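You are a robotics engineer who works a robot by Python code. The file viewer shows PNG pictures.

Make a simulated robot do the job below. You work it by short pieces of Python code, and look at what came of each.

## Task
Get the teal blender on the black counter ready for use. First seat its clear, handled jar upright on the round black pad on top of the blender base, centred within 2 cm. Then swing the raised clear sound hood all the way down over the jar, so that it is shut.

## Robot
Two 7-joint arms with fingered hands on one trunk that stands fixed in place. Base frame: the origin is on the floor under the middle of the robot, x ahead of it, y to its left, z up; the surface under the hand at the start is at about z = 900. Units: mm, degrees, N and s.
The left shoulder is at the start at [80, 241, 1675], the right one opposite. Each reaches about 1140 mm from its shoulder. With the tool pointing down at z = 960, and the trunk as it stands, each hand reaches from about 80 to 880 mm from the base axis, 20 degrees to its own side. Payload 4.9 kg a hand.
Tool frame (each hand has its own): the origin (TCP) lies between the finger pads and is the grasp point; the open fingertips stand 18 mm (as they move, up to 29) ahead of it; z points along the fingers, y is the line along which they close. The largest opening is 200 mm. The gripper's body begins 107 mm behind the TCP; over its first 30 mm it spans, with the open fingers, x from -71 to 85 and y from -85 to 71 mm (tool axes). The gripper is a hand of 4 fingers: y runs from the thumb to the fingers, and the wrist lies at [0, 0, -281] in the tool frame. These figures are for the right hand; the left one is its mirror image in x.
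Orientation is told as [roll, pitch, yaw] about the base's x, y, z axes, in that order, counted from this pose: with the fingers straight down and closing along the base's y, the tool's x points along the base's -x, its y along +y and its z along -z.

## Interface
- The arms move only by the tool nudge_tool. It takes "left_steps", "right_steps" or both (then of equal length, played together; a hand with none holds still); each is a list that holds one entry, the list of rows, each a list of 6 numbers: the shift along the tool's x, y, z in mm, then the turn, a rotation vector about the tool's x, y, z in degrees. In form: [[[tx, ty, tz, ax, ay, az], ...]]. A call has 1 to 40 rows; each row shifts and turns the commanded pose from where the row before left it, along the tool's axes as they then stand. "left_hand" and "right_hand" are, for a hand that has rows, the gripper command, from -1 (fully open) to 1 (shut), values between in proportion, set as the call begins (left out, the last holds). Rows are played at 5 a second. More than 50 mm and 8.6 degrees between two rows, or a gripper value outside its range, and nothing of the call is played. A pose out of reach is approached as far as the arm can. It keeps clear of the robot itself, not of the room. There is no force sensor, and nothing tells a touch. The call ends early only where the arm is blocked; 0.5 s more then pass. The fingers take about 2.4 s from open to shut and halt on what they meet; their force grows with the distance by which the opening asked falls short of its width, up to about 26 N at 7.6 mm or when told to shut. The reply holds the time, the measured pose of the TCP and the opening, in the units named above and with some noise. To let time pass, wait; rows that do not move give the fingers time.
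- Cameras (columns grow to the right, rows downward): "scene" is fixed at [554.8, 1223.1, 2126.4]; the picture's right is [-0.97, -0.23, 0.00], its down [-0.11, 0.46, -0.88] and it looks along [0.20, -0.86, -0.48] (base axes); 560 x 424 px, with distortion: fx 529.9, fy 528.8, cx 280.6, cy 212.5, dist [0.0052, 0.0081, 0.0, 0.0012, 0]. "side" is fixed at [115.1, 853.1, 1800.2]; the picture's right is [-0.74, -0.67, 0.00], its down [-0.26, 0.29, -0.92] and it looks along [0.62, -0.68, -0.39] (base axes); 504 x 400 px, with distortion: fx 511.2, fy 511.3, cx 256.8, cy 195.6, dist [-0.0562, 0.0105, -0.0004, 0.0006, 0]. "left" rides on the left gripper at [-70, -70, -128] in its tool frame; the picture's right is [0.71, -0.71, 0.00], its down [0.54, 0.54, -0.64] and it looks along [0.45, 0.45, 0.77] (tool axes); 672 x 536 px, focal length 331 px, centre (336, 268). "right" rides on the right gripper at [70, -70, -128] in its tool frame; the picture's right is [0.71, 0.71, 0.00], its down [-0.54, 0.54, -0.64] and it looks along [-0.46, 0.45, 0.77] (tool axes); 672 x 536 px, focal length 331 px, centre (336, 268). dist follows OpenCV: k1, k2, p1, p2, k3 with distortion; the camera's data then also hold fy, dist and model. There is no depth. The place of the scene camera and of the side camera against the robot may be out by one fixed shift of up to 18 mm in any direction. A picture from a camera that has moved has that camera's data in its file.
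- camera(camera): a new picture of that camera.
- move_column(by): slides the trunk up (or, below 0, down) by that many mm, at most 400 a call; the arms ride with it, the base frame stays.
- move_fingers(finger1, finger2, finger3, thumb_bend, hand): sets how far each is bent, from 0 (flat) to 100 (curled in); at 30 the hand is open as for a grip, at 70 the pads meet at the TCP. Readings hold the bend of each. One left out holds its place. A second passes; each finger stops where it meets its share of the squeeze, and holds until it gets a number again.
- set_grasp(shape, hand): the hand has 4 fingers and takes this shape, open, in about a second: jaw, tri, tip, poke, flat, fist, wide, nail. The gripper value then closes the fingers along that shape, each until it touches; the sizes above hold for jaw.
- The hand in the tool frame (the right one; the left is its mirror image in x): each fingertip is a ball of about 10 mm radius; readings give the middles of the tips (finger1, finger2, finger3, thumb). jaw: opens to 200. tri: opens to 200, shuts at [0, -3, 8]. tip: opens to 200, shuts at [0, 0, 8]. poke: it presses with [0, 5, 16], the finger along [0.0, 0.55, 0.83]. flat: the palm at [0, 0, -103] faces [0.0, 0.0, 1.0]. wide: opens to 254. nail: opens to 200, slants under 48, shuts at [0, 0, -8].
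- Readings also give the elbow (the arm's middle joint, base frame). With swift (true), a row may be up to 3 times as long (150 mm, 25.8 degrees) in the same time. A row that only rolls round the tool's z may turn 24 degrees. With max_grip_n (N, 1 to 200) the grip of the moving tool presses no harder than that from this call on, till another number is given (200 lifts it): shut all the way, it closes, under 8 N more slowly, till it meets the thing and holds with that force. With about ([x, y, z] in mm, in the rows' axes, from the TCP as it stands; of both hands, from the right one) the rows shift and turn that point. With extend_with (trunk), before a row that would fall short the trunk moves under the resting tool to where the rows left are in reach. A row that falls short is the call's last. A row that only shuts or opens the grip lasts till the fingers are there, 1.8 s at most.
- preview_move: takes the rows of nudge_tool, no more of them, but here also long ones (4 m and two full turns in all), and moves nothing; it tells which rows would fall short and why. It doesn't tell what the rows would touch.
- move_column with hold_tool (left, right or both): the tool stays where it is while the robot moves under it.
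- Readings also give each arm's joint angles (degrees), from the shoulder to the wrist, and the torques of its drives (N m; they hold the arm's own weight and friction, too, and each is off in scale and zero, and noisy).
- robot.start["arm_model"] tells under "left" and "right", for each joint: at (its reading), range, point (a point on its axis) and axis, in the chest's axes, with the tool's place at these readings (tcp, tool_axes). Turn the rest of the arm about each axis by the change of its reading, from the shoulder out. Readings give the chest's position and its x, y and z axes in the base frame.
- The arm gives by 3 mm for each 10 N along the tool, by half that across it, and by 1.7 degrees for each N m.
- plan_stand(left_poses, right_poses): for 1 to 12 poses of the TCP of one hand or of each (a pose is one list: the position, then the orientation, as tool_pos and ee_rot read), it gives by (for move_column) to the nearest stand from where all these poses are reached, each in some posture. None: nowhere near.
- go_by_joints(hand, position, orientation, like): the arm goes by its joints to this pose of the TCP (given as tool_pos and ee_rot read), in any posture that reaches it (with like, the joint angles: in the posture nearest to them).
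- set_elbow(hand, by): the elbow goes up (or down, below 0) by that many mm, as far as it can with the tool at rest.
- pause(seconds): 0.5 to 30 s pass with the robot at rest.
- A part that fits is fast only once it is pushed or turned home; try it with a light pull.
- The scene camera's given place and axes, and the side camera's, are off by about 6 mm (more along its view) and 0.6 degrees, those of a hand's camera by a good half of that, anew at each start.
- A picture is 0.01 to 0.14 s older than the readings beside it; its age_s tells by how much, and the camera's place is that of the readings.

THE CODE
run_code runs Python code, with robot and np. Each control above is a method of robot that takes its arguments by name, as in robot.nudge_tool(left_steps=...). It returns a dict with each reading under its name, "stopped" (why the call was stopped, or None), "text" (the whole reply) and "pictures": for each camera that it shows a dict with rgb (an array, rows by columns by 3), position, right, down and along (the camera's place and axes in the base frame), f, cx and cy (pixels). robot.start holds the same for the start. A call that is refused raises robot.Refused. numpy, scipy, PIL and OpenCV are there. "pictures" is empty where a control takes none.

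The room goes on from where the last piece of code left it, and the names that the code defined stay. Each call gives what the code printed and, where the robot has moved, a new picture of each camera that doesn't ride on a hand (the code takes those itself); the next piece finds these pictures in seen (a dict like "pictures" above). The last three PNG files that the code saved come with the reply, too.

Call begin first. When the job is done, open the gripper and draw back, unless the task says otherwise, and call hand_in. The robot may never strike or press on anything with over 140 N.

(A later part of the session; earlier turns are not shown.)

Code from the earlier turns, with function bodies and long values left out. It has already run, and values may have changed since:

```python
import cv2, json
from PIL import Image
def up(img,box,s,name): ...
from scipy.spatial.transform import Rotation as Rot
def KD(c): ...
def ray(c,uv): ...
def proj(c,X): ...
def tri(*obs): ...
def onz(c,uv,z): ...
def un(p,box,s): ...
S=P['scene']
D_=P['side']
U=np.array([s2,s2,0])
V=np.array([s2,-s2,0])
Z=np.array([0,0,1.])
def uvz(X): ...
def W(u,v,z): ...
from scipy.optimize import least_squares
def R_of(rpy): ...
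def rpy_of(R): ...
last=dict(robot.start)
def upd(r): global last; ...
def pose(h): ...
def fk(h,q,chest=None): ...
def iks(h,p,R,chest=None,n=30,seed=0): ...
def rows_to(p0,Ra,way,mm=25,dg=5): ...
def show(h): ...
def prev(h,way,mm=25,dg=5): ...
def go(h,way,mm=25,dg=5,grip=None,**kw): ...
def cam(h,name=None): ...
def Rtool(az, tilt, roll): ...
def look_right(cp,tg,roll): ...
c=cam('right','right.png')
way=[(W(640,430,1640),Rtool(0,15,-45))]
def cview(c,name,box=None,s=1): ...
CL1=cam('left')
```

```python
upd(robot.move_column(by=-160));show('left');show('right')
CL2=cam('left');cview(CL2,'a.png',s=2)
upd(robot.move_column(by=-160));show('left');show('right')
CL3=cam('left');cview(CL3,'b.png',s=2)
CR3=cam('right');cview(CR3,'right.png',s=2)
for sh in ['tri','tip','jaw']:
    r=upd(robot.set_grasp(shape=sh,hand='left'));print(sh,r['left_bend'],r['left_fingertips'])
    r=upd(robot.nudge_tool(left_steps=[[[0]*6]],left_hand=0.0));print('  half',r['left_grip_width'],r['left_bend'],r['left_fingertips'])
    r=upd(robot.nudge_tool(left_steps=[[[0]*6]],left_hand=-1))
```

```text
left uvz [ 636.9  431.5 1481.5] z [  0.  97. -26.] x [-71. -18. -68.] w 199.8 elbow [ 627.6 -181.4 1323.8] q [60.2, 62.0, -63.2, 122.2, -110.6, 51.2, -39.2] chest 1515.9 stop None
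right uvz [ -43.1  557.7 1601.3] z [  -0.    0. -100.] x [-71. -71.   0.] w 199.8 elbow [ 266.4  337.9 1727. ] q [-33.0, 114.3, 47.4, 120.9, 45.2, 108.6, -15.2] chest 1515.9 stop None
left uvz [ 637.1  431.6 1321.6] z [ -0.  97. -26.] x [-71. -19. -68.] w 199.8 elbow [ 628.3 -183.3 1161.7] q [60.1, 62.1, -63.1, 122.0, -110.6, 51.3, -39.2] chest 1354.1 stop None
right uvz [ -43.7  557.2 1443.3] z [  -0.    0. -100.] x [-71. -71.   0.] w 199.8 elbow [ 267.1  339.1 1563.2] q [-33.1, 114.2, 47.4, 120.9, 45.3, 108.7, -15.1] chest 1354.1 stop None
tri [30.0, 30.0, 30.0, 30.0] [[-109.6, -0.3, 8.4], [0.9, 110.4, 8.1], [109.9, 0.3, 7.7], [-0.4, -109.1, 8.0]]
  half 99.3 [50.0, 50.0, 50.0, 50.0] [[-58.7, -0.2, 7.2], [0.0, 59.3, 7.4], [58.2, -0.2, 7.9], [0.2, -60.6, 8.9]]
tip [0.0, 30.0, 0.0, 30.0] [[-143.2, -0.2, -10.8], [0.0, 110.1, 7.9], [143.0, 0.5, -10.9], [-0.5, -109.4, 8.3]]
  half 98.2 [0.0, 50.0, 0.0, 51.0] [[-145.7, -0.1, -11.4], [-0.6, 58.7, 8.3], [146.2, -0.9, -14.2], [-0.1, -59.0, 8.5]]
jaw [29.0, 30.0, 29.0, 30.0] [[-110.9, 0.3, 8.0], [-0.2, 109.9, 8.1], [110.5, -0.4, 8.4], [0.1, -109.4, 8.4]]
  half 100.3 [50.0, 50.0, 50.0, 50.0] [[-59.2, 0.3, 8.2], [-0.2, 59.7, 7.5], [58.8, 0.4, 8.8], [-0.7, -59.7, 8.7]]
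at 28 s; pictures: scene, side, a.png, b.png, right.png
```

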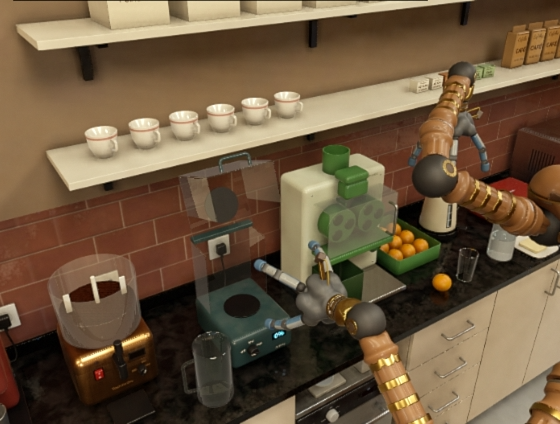

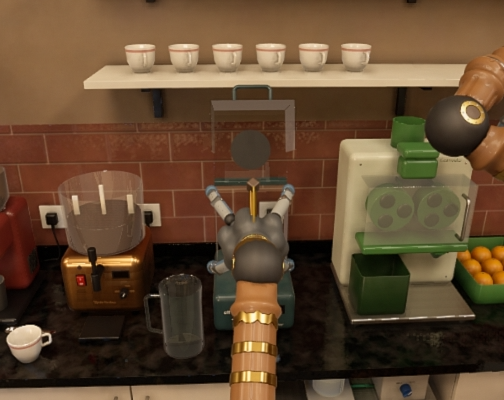

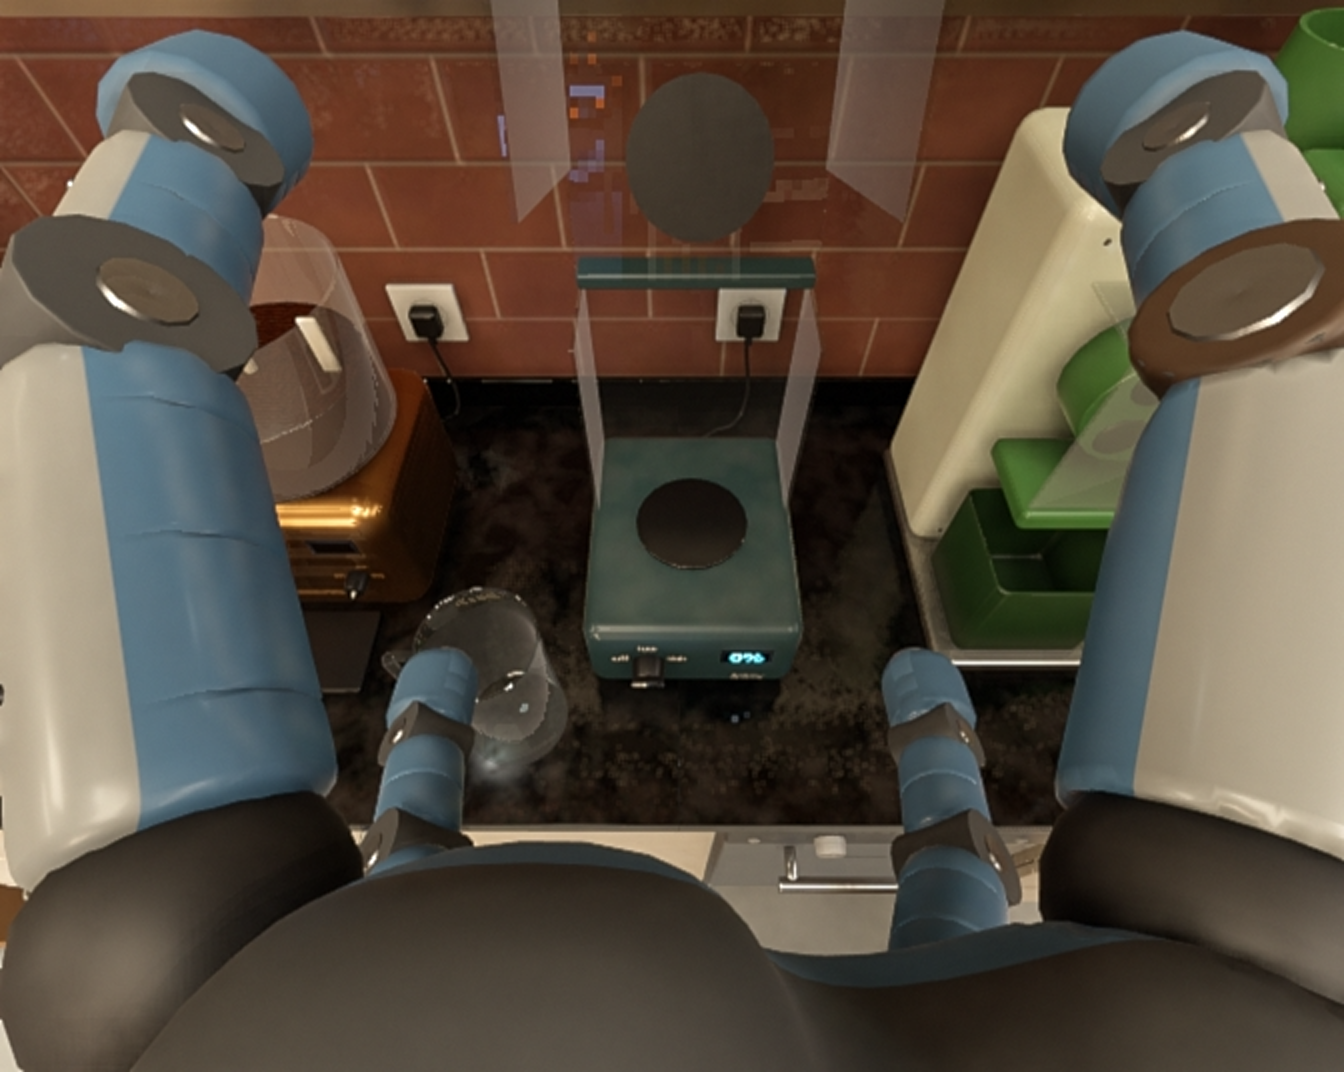

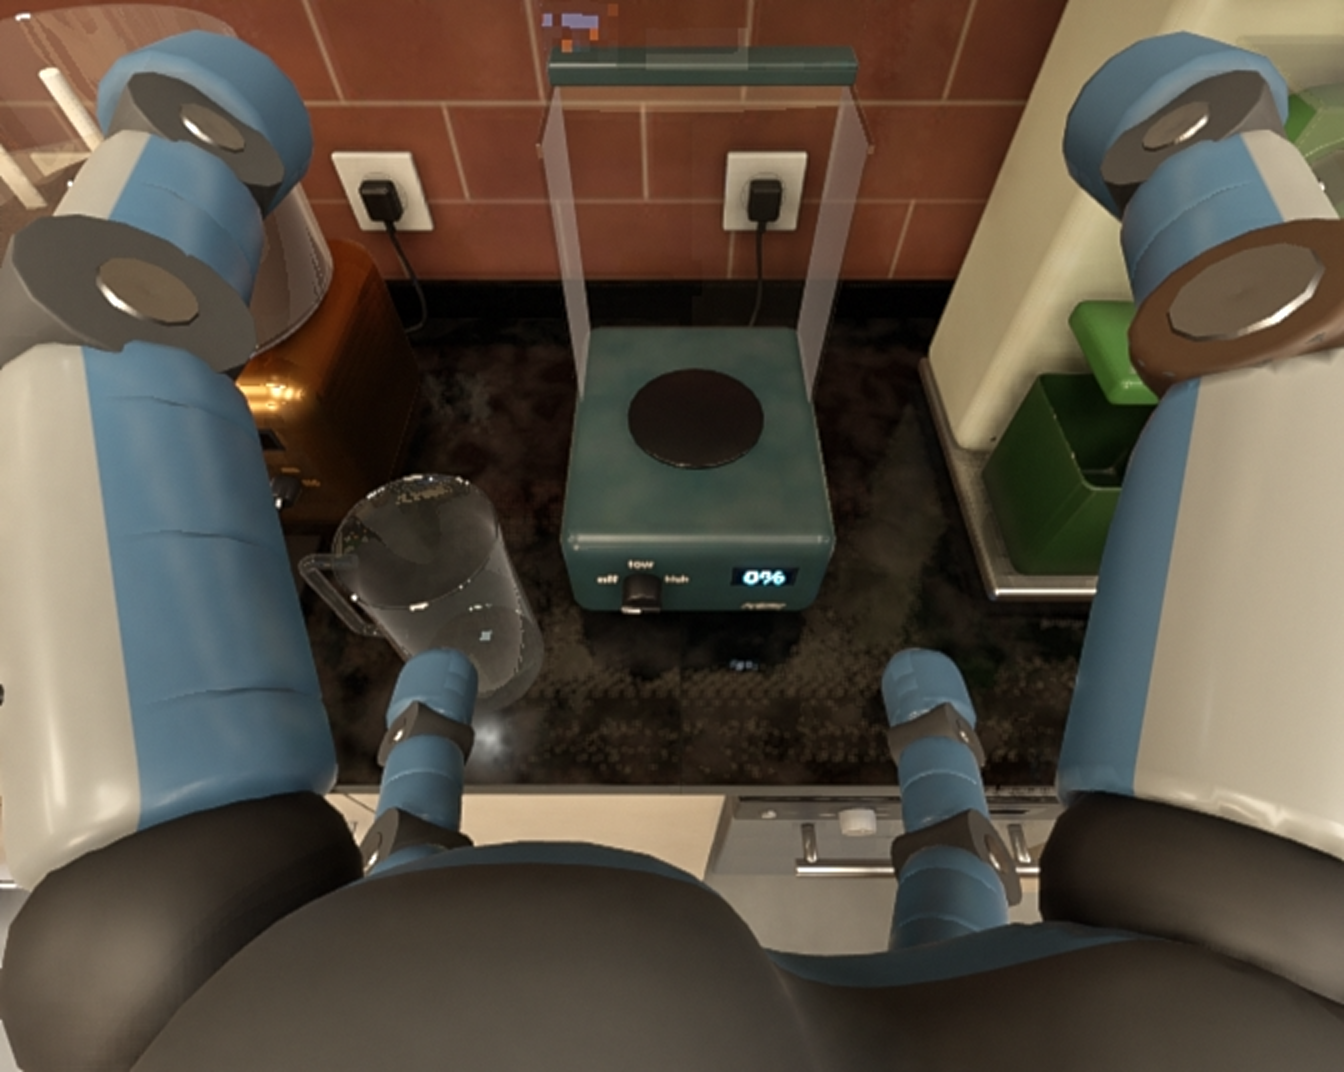

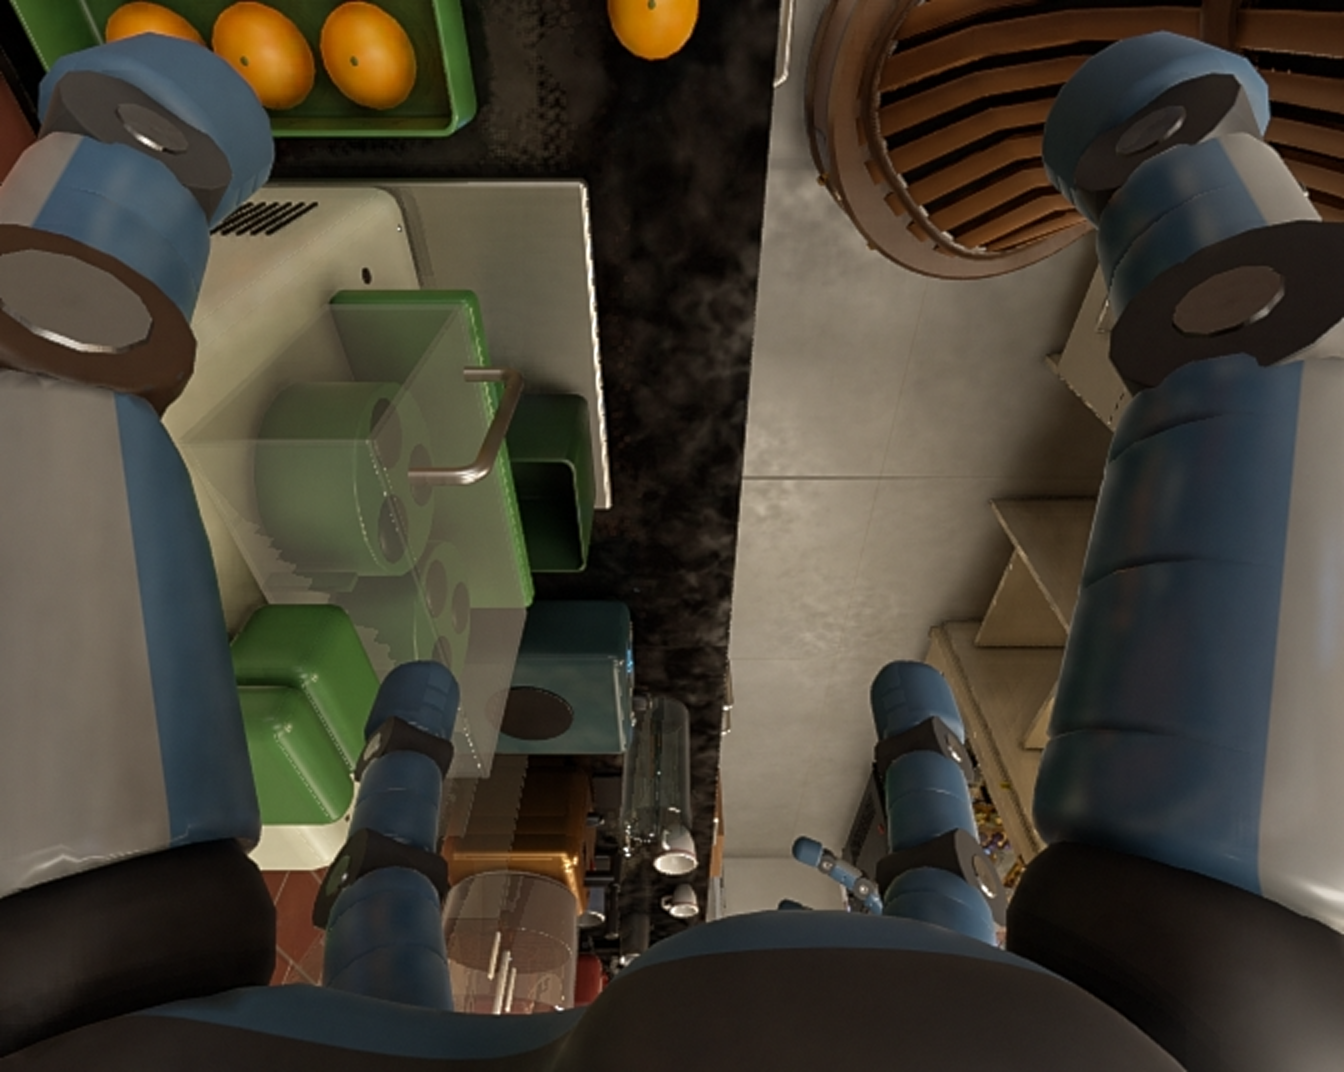

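```python
go('left',[(W(860,430,1300),Rtool(-10,10,-45))])
CL4=cam('left');cview(CL4,'a.png',s=2)
go('left',[(W(745,420,1130),Rtool(25,0,-45))])
CL5=cam('left');cview(CL5,'b.png',s=2)
```

```text
left uvz [ 857.3  428.5 1300.2] z [-18.  97. -18.] x [-67. -25. -69.] w 200.2 elbow [ 642.5 -125.5 1189.5] q [50.8, 64.5, -50.5, 76.7, -69.9, 60.0, -95.2] chest 1354.5 stop None
left uvz [ 746.9  423.1 1129.3] z [42. 91. -0.] x [-64.  30. -71.] w 200.2 elbow [ 407.5 -139.1  947.3] q [64.1, 21.6, -65.2, 114.7, -142.5, 32.5, -57.3] chest 1355.1 stop None
at 32 s; pictures: scene, side, a.png, b.png
```

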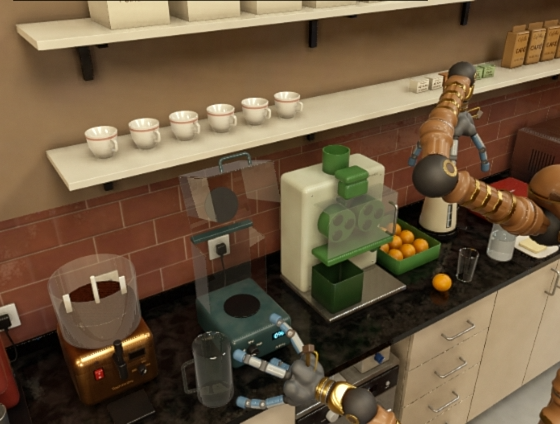

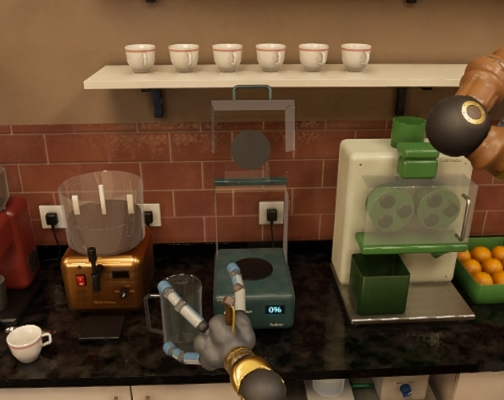

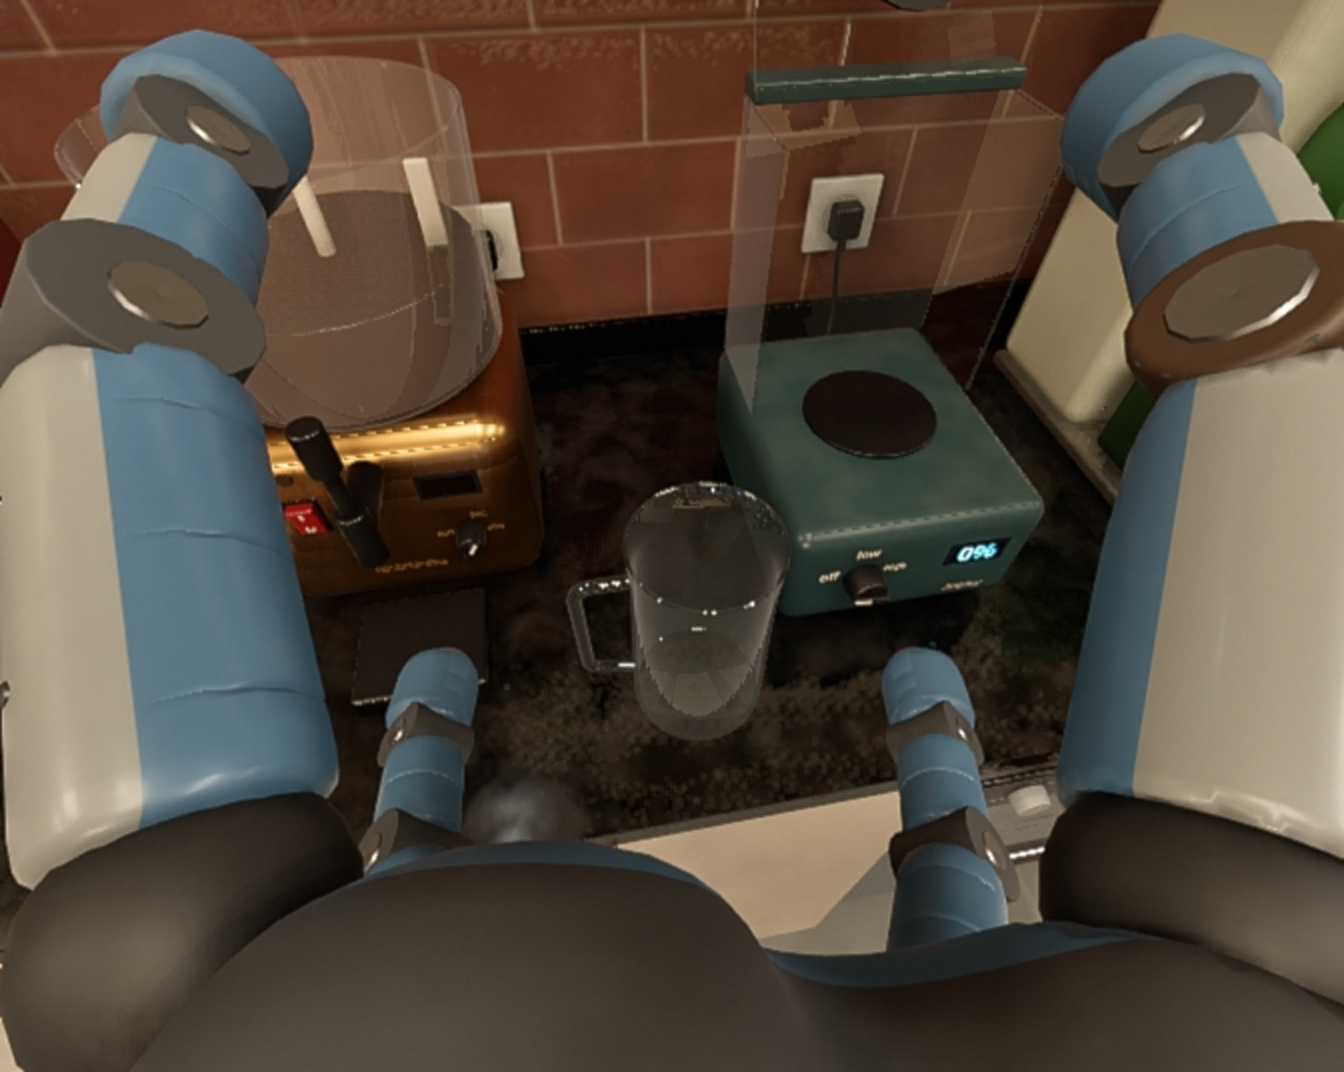

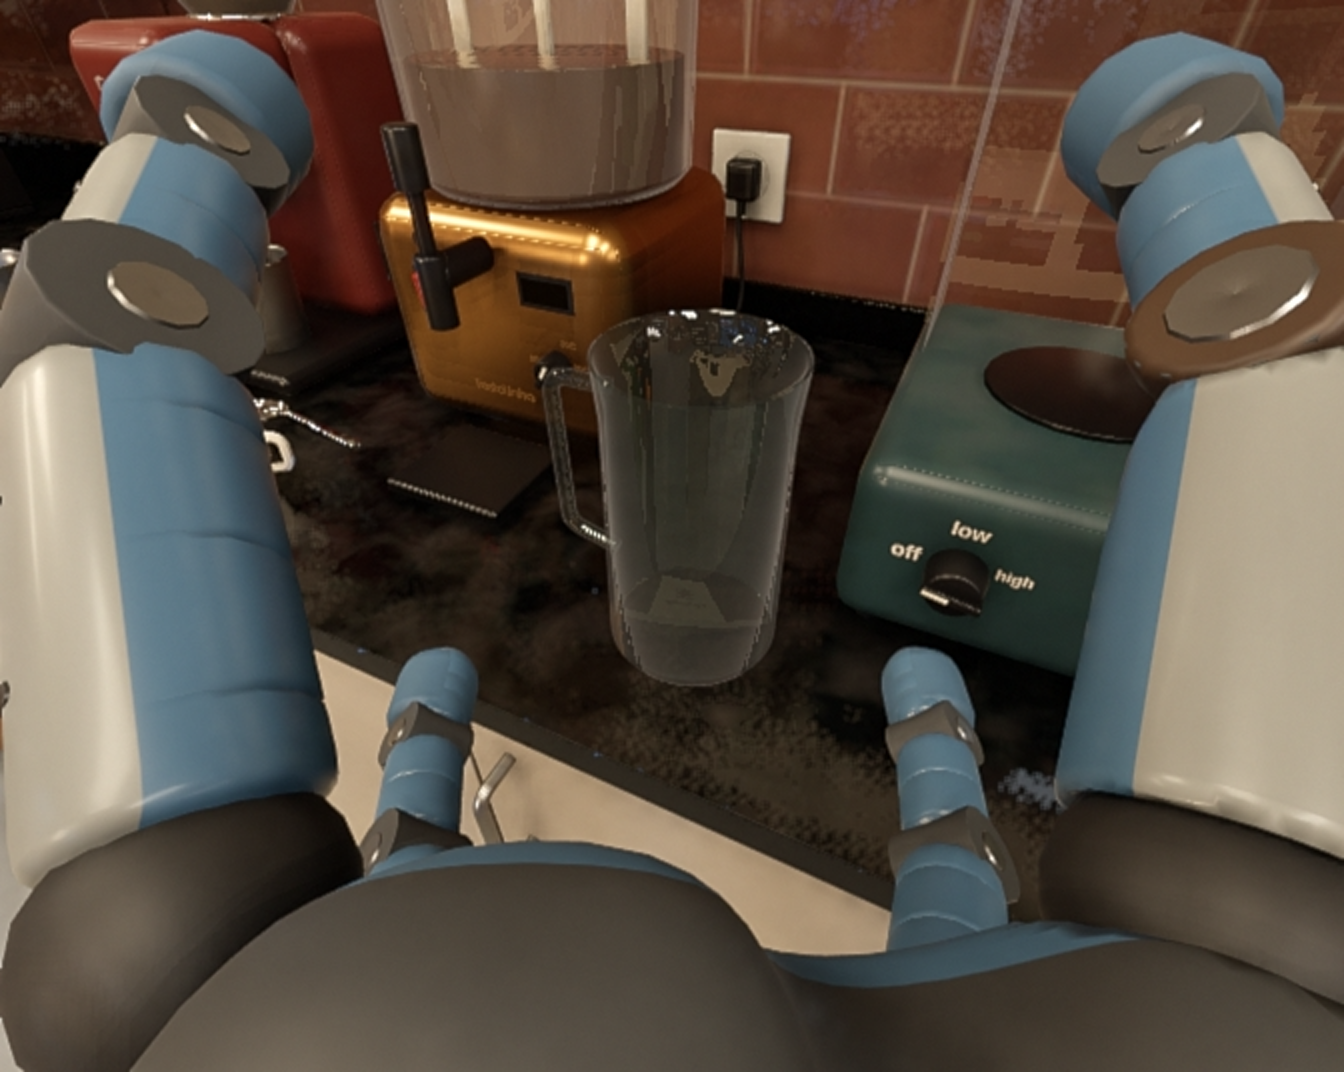

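```python
def h2(p): return ((p[0]+.5)/2-.5,(p[1]+.5)/2-.5)
def circfit(obs,x0):
    def f(x):
        out=[]
        th=np.linspace(0,2*np.pi,721)
        X=W(x[0],x[1],x[2])+x[3]*(np.outer(np.cos(th),U)+np.outer(np.sin(th),V))
        for c,ps in obs:
            for p in ps:
                Y=onz(c,h2(p),x[2]);out.append(np.linalg.norm(uvz(Y)[:2]-x[:2])-x[3])
        return out
    s=least_squares(f,x0);return s.x,np.array(s.fun)
rim=[(CL5,[(587,358),(814,358),(702,310),(700,406)]),(CL4,[(624,543),(790,543),(706,482),(700,614)]),(CL3,[(430,474),(333,545),(400,608),(500,525)])]
print('rim',*circfit(rim,[825,600,1080,50]))
bot=[(CL5,[(695,686),(612,630),(775,630),(640,670),(750,668)]),(CL4,[(698,739),(636,690),(764,690)]),(CL3,[(543,650),(505,706)]),(CL1,[(540,800),(584,755)])]
print('bot',*circfit(bot,[825,600,900,50]))
pad=[(CL1,[(643,596),(736,596),(690,555),(689,637)]),(CL2,[(637,523),(747,523),(692,478),(692,568)]),(CL3,[(628,418),(763,418),(696,369),(696,466)]),(CL4,[(803,408),(936,420),(862,370),(878,456)]),(CL5,[(985,378),(1060,346),(1110,440)])]
print('pad',*circfit(pad,[632,783,1010,50]))
def T(nm,*o):
    X,e=tri(*[(c,h2(p)) for c,p in o]);print(nm,uvz(X),e);return uvz(X)
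T('hingeL',(CL1,(597,404)),(CL2,(578,273)),(CL3,(550,66)),(CL4,(748,88)))
T('hingeR',(CL1,(789,404)),(CL2,(816,273)),(CL3,(856,66)),(CL4,(1023,74)))
T('disp',(CL1,(734,711)),(CL2,(746,658)),(CL3,(764,577)),(CL4,(977,552)))
T('low',(CL2,(647,649)),(CL3,(640,565)),(CL4,(868,554)),(CL5,(971,532)))
T('knobmark',(CL3,(631,611)),(CL4,(863,603)),(CL5,(934,597)))
T('cornerFL',(CL2,(596,634)),(CL3,(576,544)),(CL4,(805,540)),(CL5,(882,476)))
T('sidewallL top',(CL2,(572,351)),(CL3,(539,150)),(CL4,(787,148)))
T('sidewallL bot',(CL2,(597,508)),(CL3,(581,398)),(CL4,(753,413)))
T('hdl top',(CL3,(308,563)),(CL4,(574,592)),(CL5,(549,376)))
T('hdl bot',(CL3,(360,628)),(CL4,(591,666)),(CL5,(574,526)))
T('hood side low L',(CL1,(561,430)),(CL2,(519,222)))
T('hood side low R',(CL1,(845,429)),(CL2,(902,222)))
T('hood side back L',(CL1,(592,333)),(CL2,(570,167)))
T('disc',(CL1,(695,331)),(CL2,(701,157)))
T('tray corner',(CL3,(994,596)),(CL2,(934,664)))
def T2(nm,o1,a,b):
    X,e=tri((CL1,h2(o1)),(S,un(a,(140,130),4)),(D_,un(b,(120,60),4)));print(nm,uvz(X),e)
T2('hdltopL',(638,184),(322,117),(459,108));T2('hdltopR',(775,183),(436,94),(599,106))
T2('hdlL',(636,238),(325,168),(457,160));T2('hdlR',(773,238),(442,141),(601,158))
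T2('hoodFR',(877,249),(536,124),(698,160));T2('hoodFL',(537,251),(262,192),(365,162))
```

```text
rim [ 806.3  583.4 1092.5   53.7] [ 0.1  0.3 -0.4 -1.3  0.  -1.   0.5  1.4 -0.4 -0.4  0.1  1. ]
bot [806.2 585.7 904.1  53.8] [ 1.1  0.9 -0.1  1.  -0.5  0.   0.1  3.5 -1.3  0.9 -4.6 -1. ]
pad [ 616.8  755.  1034.6   59.9] [-0.5 -1.1  0.6 -0.6 -0.7 -0.8  1.8 -1.6 -0.7 -0.5 -3.2  1.7 -0.8 -0.6  0.6  0.5 -0.4  3.   3.1]
hingeL [ 721.2  865.5 1259.8] [1.1 0.9 0.5 0.6]
hingeR [ 510.1  859.1 1262.3] [2.5 1.8 1.3 3. ]
disp [562.7 618.4 985.3] [2.5 0.7 2.2 1.2]
low [ 662.9  618.4 1004.3] [1.7 2.1 0.2 0.7]
knobmark [671.  590.  977.7] [0.9 0.7 0.6]
cornerFL [ 713.8  629.5 1018.2] [0.6 2.1 1.3 0.5]
sidewallL top [ 719.8  769.7 1251.3] [0.9 2.9 2.1]
sidewallL bot [ 719.7  775.7 1031.6] [1.2 1.1 1.6]
hdl top [ 894.9  583.5 1060.2] [2.3 0.8 1.7]
hdl bot [894.6 585.3 955.4] [2.5 0.9 2. ]
hood side low L [ 719.1  673.8 1417.1] [0.2 0.2]
hood side low R [ 512.7  676.  1415.3] [1.1 1.1]
hood side back L [ 716.9  866.9 1351.8] [0.4 0.4]
disc [ 616.2  849.8 1367.1] [0.4 0.4]
tray corner [336.5 645.3 905.4] [3.5 3.5]
hdltopL [ 669.6  796.4 1540.7] [11.4  5.6  7.6]
hdltopR [ 579.5  788.7 1543.2] [12.7  5.8  7.9]
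hdlL [ 672.7  786.3 1507.6] [11.8  5.1  7.2]
hdlR [ 579.   778.8 1510.6] [14.2  6.9  7.8]
hoodFR [ 518.7  743.  1521.5] [16.5  9.1  9.6]
hoodFL [ 734.7  758.3 1514.2] [8.3 5.  3.5]
at 32 s; pictures: none, as the robot has not moved
```

```python
def circ(u,v,z,r,n=72):
    th=np.linspace(0,2*np.pi,n);return W(u,v,z)+r*(np.outer(np.cos(th),U)+np.outer(np.sin(th),V))
def overlay(c,name,curves=(),balls=(),s=2,box=None,gamma=1):
    im=c['rgb']
    if gamma!=1: im=(255*(im/255.)**gamma).astype(np.uint8)
    im=cv2.resize(im,None,fx=s,fy=s,interpolation=cv2.INTER_CUBIC)
    for X in curves:
        for p in (proj(c,X)+.5)*s-.5: cv2.circle(im,(int(round(p[0])),int(round(p[1]))),1,(255,255,0),-1)
    for X,r in balls:
        d=X-c['position'];d/=np.linalg.norm(d);a=np.cross(d,Z);a/=np.linalg.norm(a);b=np.cross(d,a)
        th=np.linspace(0,2*np.pi,40)
        for p in (proj(c,X+r*(np.outer(np.cos(th),a)+np.outer(np.sin(th),b)))+.5)*s-.5: cv2.circle(im,(int(round(p[0])),int(round(p[1]))),1,(255,0,0),-1)
    if box is not None: im=im[box[1]*s:box[3]*s,box[0]*s:box[2]*s]
    Image.fromarray(im).save(name)
def tips(h='left'):
    p,R=pose(h);return [p+R@np.array(t) for t in last[h+'_fingertips']]
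J=W(807,585,0);AZ=30;Rg=Rtool(AZ,0,-45)
go('left',[(J+Z*1060-Rg[:,2]*170,Rg)],mm=20)
CL6=cam('left')
overlay(CL6,'a.png',[circ(806,584,1092,54),circ(806,584,903,54),circ(617,755,1034,60)],[(t,10) for t in tips()],gamma=.75)
CR6=cam('right')
overlay(CR6,'b.png',[circ(806,584,1092,54),circ(806,584,903,54),circ(617,755,1034,60)],[(t,10) for t in tips()+tips('right')],s=4,box=(180,280,480,480),gamma=.75)
```

```text
left uvz [ 723.2  436.9 1061.5] z [50. 86. -0.] x [-61.  36. -71.] w 200.2 elbow [ 332.4 -111.1  917.2] q [63.3, 10.5, -65.8, 112.0, -151.4, 27.0, -61.2] chest 1355.0 stop None
at 34 s; pictures: scene, side, a.png, b.png
```

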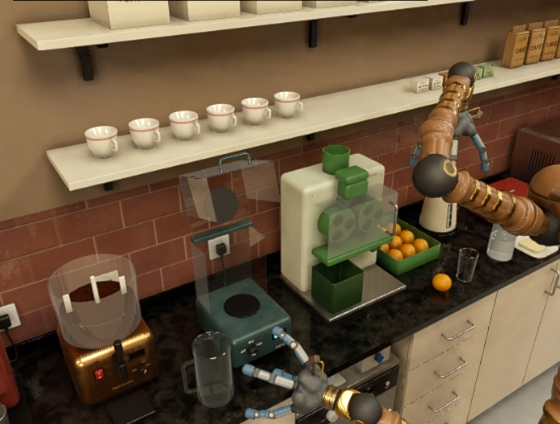

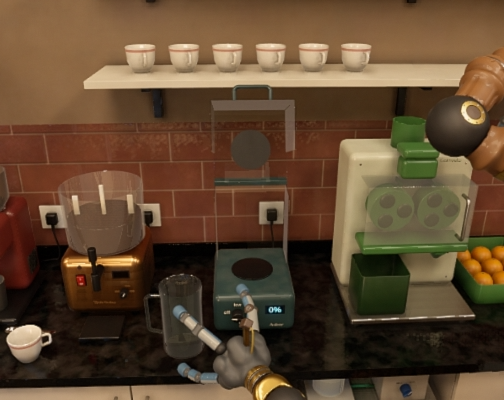

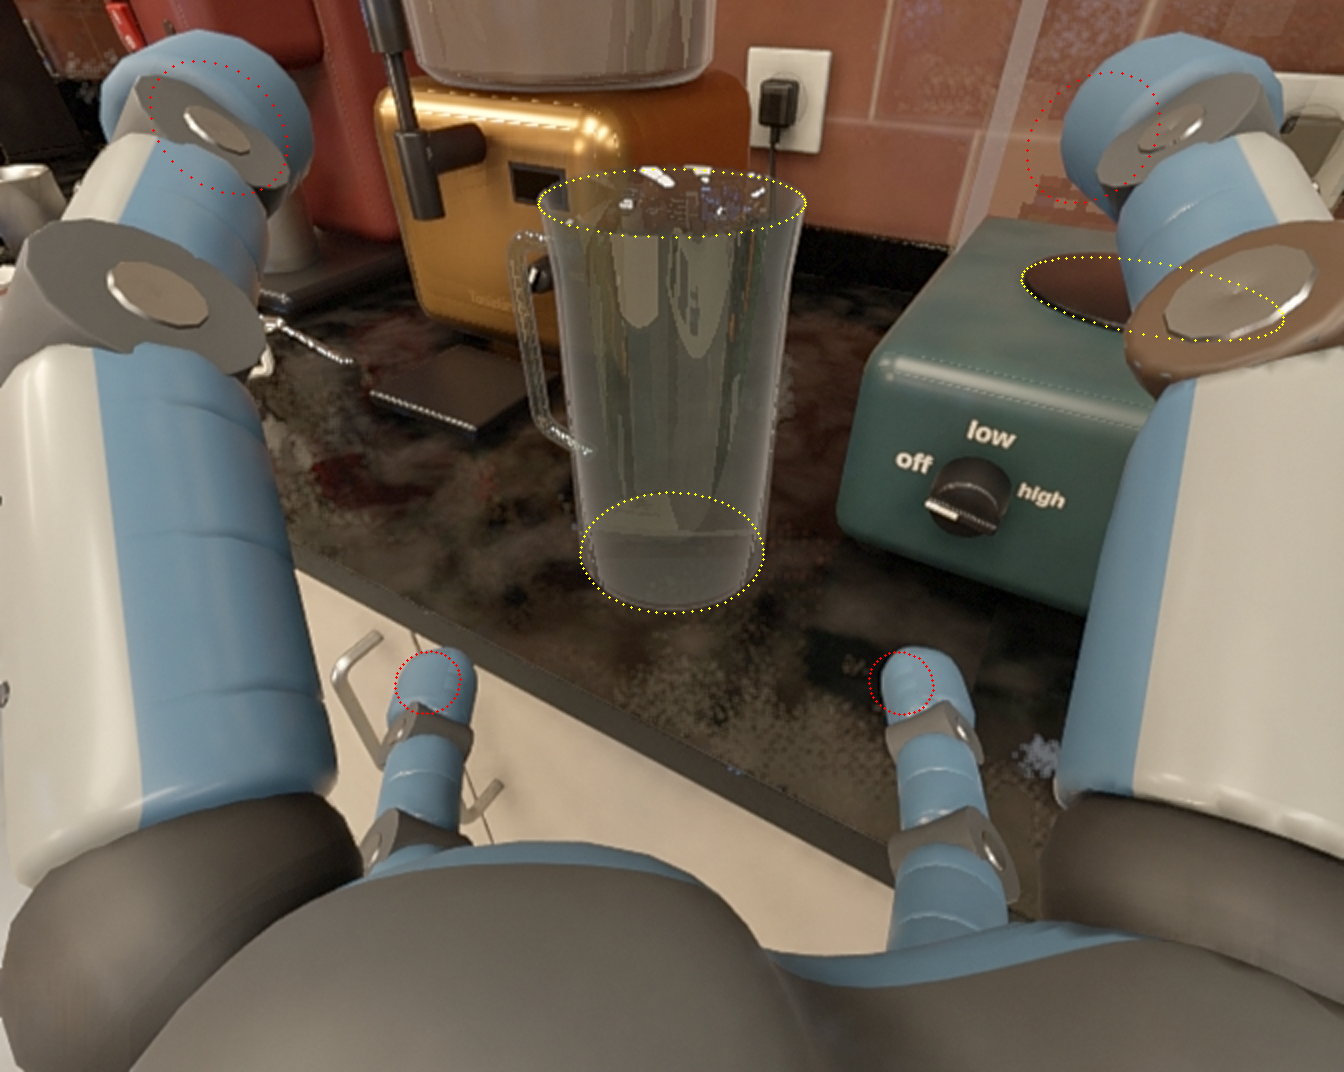

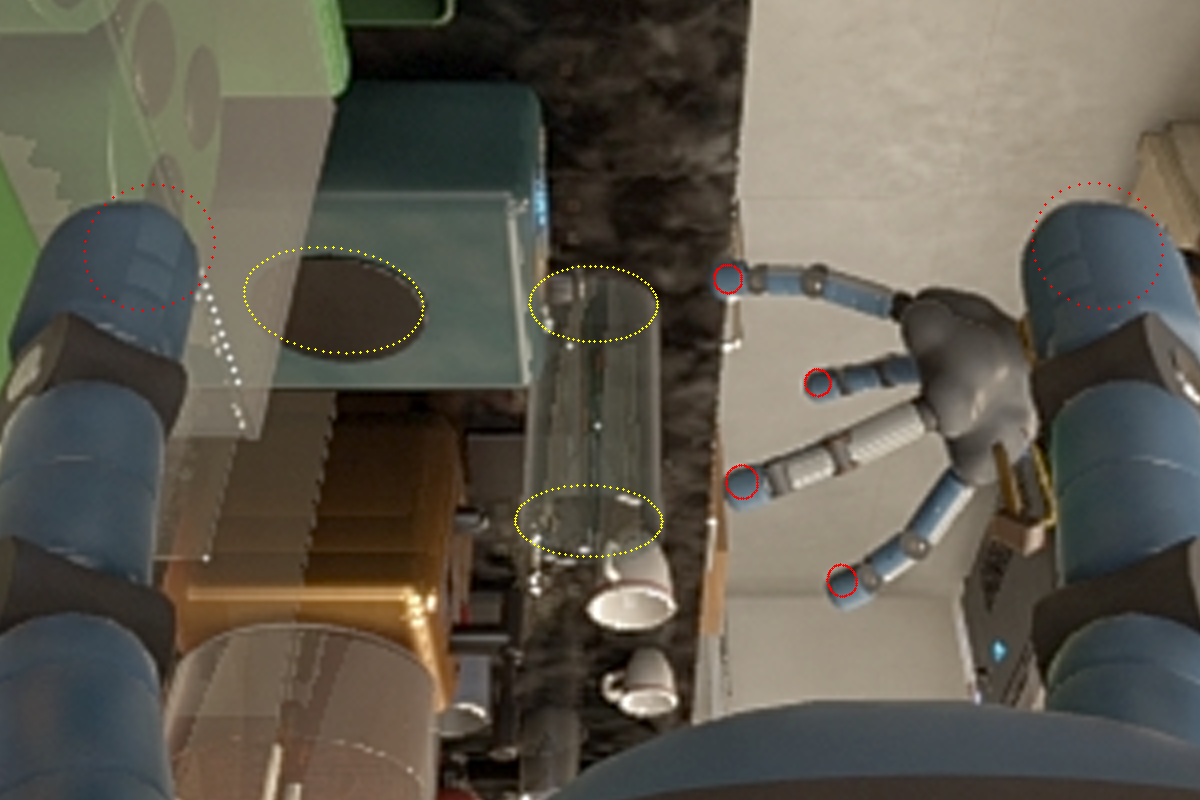

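```python
for i in range(5):
    c=cam('left');p,R=pose('left')
    C=np.stack([c['right'],c['down'],c['along']],1)
    print(np.round(R.T@(c['position']-p),1),np.round((R.T@C).T.ravel()*1000),uvz(p),last['left_fingertips'])
cview(c,'a.png',s=2)
```

```text
[ -68.5  -71.1 -128.2] [ 705. -709.   -3.  542.  542. -643.  457.  452.  766.] [ 723.2  436.9 1061.5] [[-110.1, -0.8, 7.6], [0.2, 110.2, 7.9], [110.4, 0.3, 7.7], [-0.1, -109.0, 7.9]]
[ -68.5  -71.1 -128.2] [ 705. -709.   -3.  542.  542. -643.  457.  452.  766.] [ 723.2  436.9 1061.5] [[-110.1, -0.8, 7.6], [0.2, 110.2, 7.9], [110.4, 0.3, 7.7], [-0.1, -109.0, 7.9]]
[ -68.5  -71.1 -128.2] [ 705. -709.   -3.  542.  542. -643.  457.  452.  766.] [ 723.2  436.9 1061.5] [[-110.1, -0.8, 7.6], [0.2, 110.2, 7.9], [110.4, 0.3, 7.7], [-0.1, -109.0, 7.9]]
[ -68.5  -71.1 -128.2] [ 705. -709.   -3.  542.  542. -643.  457.  452.  766.] [ 723.2  436.9 1061.5] [[-110.1, -0.8, 7.6], [0.2, 110.2, 7.9], [110.4, 0.3, 7.7], [-0.1, -109.0, 7.9]]
[ -68.5  -71.1 -128.2] [ 705. -709.   -3.  542.  542. -643.  457.  452.  766.] [ 723.2  436.9 1061.5] [[-110.1, -0.8, 7.6], [0.2, 110.2, 7.9], [110.4, 0.3, 7.7], [-0.1, -109.0, 7.9]]
at 34 s; pictures: a.png
```

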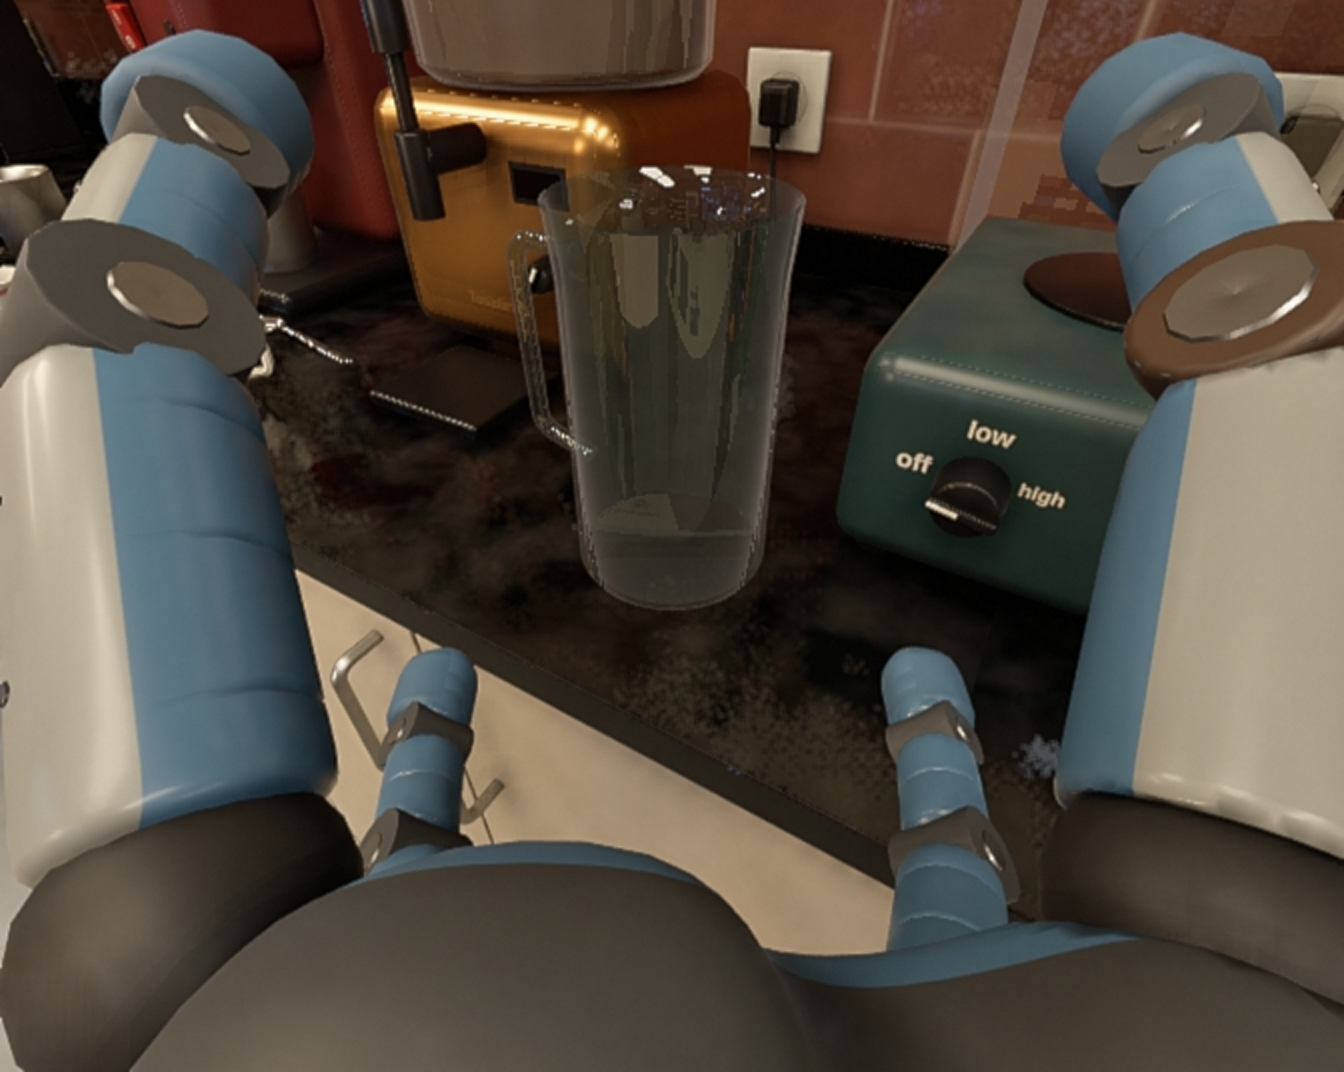

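```python
CLn=np.array([[.70711,-.70711,0],[.54168,.54168,-.64279],[.45452,.45452,.76604]]).T
def tool_from_cam(c):
    C=np.stack([c['right'],c['down'],c['along']],1)
    R=Rot.from_matrix(C@CLn.T).as_matrix()
    return c['position']-R@np.array([-70.2,-70.2,-128.4]),R
def sync():
    c=cam('left');p,R=tool_from_cam(c)
    last['left_tool_pos']=list(p);last['left_ee_rot']=list(rpy_of(R));return c
lat=np.cross(Z,Rg[:,2])
c=sync();show('left')
for px,z in [((838,520),925),((850,460),965),((868,365),1020)]:
    X=onz(c,h2(px),z);print(uvz(X),'lat',(X-W(806,584,0))@lat,'along',(X-W(806,584,0))@Rg[:,2])
J=W(806,584,0)+lat*2.7
go('left',[(J+Z*1007-Rg[:,2]*170+lat*1.5,Rg)],mm=12,grip=-0.84)
sync()
go('left',[(J+Z*1007-Rg[:,2]*85+lat*1.5,Rg)],mm=12)
CL7=sync();show('left');print(last['left_fingertips'],[uvz(t) for t in tips()])
overlay(CL7,'a.png',[circ(806,584,1092,54),circ(806,584,904,54)],[(t,10) for t in tips()],gamma=.75)
CR7=cam('right')
overlay(CR7,'b.png',[],[],s=4,box=(180,280,480,480),gamma=.75)
```

```text
left uvz [ 721.1  438.3 1060.9] z [50. 87. -0.] x [-61.  35. -71.] w 200.2 elbow [ 332.4 -111.1  917.2] q [63.3, 10.5, -65.8, 112.0, -151.4, 27.0, -61.2] chest 1355.0 stop None
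[722.8 629.4 925. ] lat -94.77368028821577 along -2.306284930145525
[723.2 630.4 965. ] lat -94.88645898837285 along -1.2376441837515098
[ 723.5  628.3 1020. ] lat -93.58688562320766 along -2.880127050799917
left uvz [ 726.6  435.2 1007. ] z [50. 87. -0.] x [-61.  36. -71.] w 181.2 elbow [ 321.  -115.5  919.1] q [71.9, 9.3, -74.2, 106.4, -142.2, 20.8, -71.9] chest 1355.2 stop None
left uvz [ 765.6  506.8 1008. ] z [50. 87.  1.] x [-61.  36. -71.] w 183.2 elbow [385.7 -72.8 938.6] q [42.2, 18.0, -51.1, 94.4, -152.4, 15.2, -58.0] chest 1353.8 stop None
left uvz [ 766.6  507.2 1006.8] z [50. 87.  1.] x [-61.  36. -71.] w 183.2 elbow [385.7 -72.8 938.6] q [42.2, 18.0, -51.1, 94.4, -152.4, 15.2, -58.0] chest 1353.8 stop None
[[-101.1, -0.3, 7.9], [-0.1, 100.9, 8.4], [101.5, -0.2, 8.0], [-0.3, -102.6, 8.2]] [array([ 831.7,  478.1, 1078.9]), array([833.1, 478.8, 935.9]), array([708.9, 550.3, 934.9]), array([ 707.7,  550.4, 1079.2])]
at 38 s; pictures: scene, side, a.png, b.png
```

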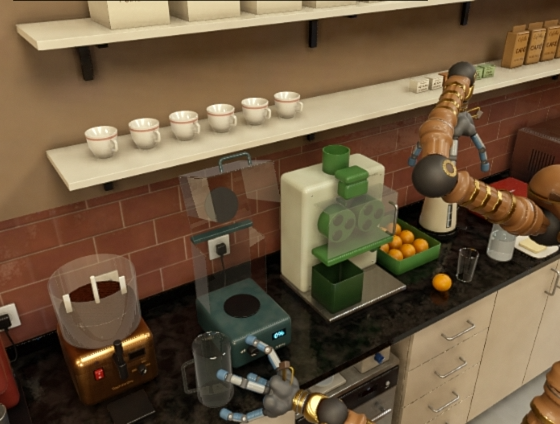

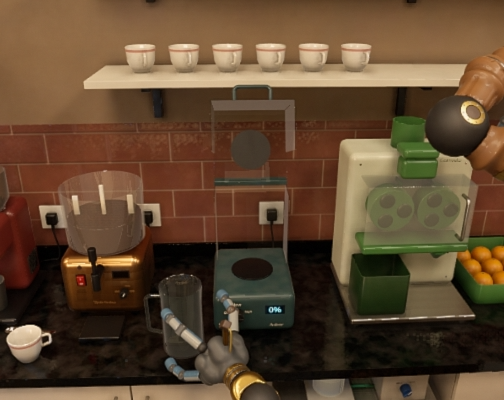

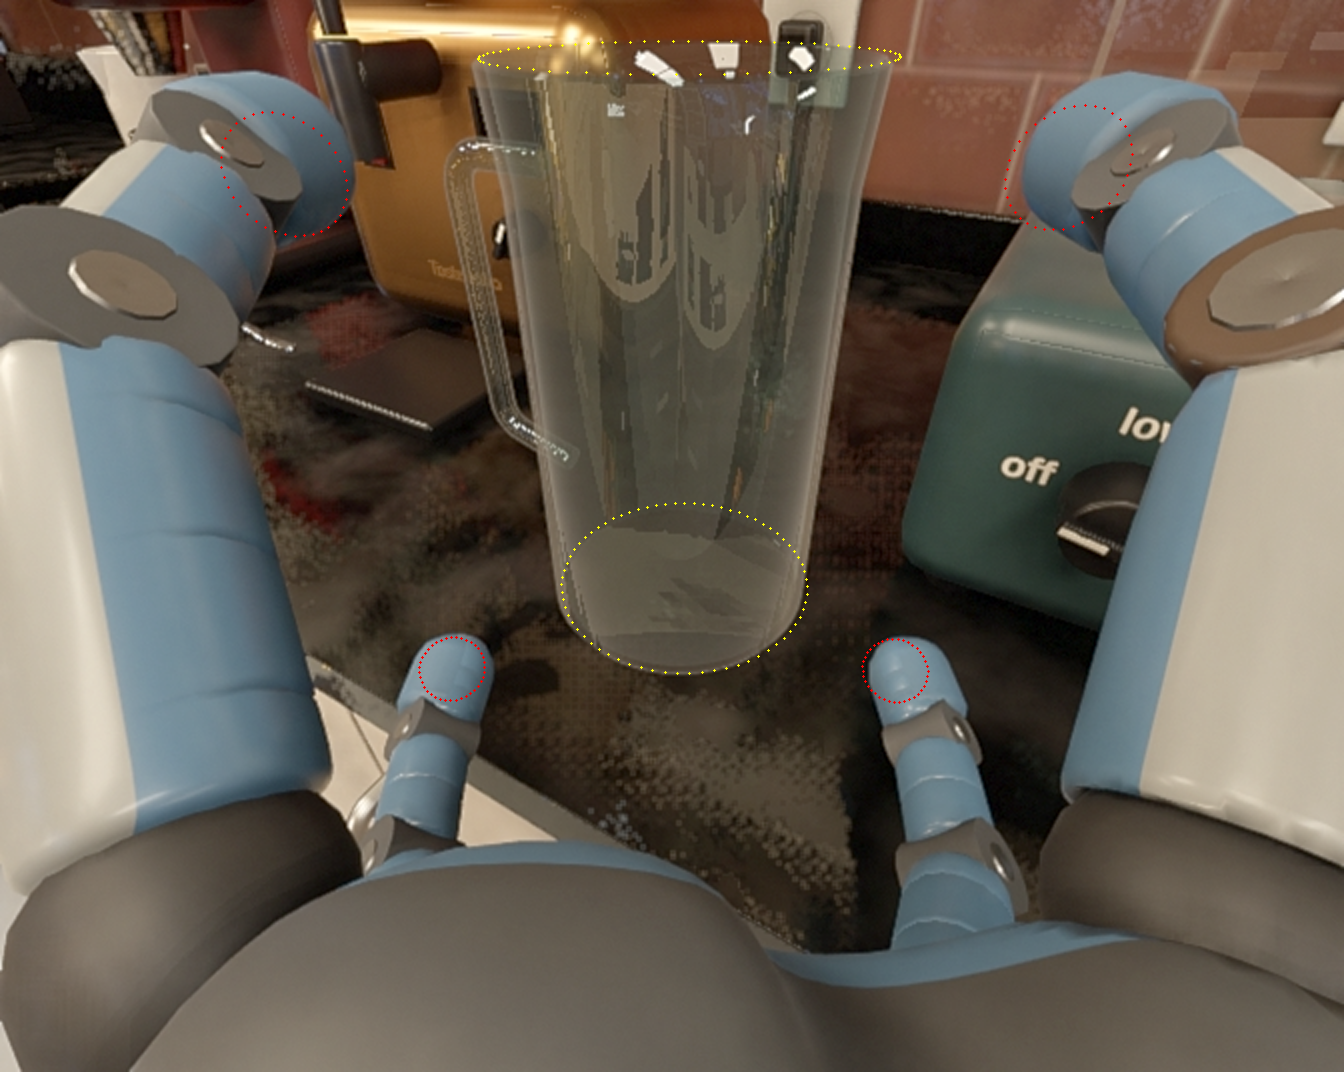

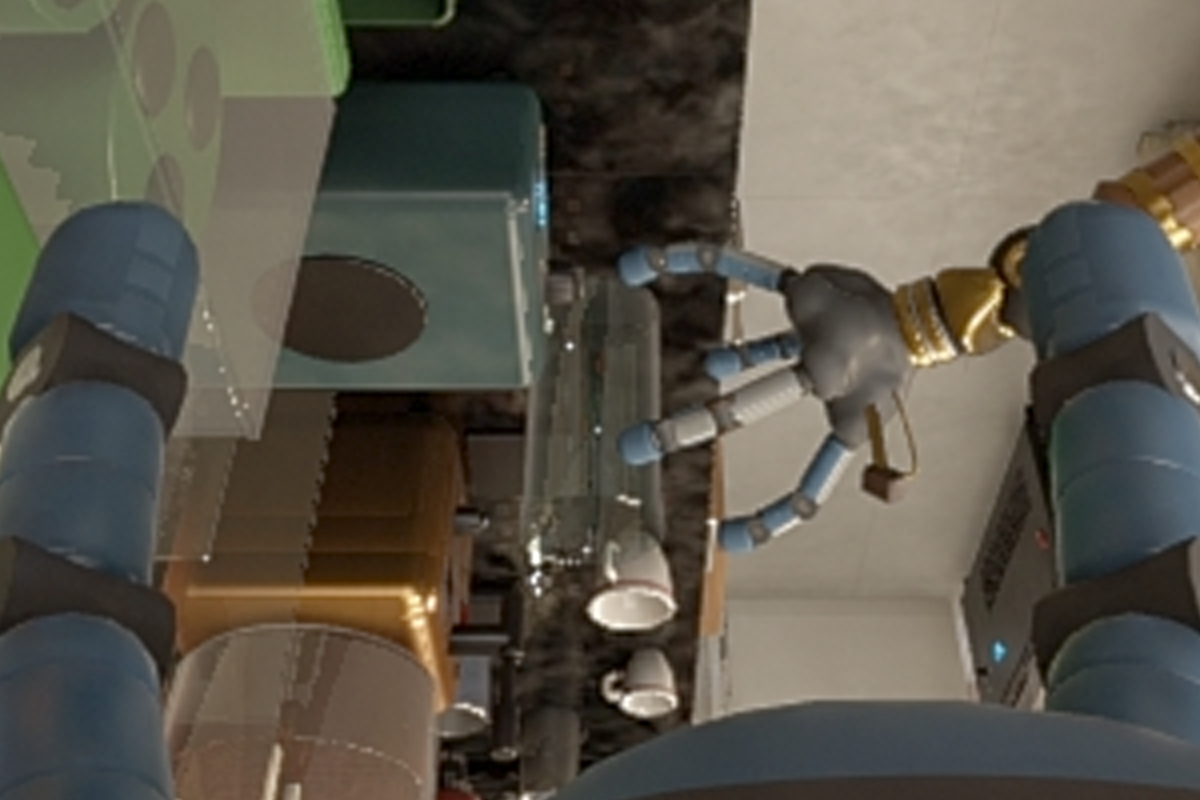

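```python
go('left',[(J+Z*1006-Rg[:,2]*40+lat*0.5,Rg)],mm=8)
CL8=sync();show('left')
overlay(CL8,'a.png',[circ(806,584,904,53)],[],gamma=.75)
p,R=pose('left');print('lat err',(p-J)@lat)
```

```text
left uvz [ 789.5  547.7 1008. ] z [50. 87. -0.] x [-62.  35. -70.] w 183.2 elbow [408.9 -33.3 953.9] q [28.3, 21.8, -38.0, 86.7, -149.6, 14.3, -61.1] chest 1353.9 stop None
left uvz [ 788.9  548.3 1007. ] z [50. 87. -0.] x [-62.  35. -70.] w 183.2 elbow [408.9 -33.3 953.9] q [28.3, 21.8, -38.0, 86.7, -149.6, 14.3, -61.1] chest 1353.9 stop None
lat err 0.3832910012930345
at 39 s; pictures: scene, side, a.png
```

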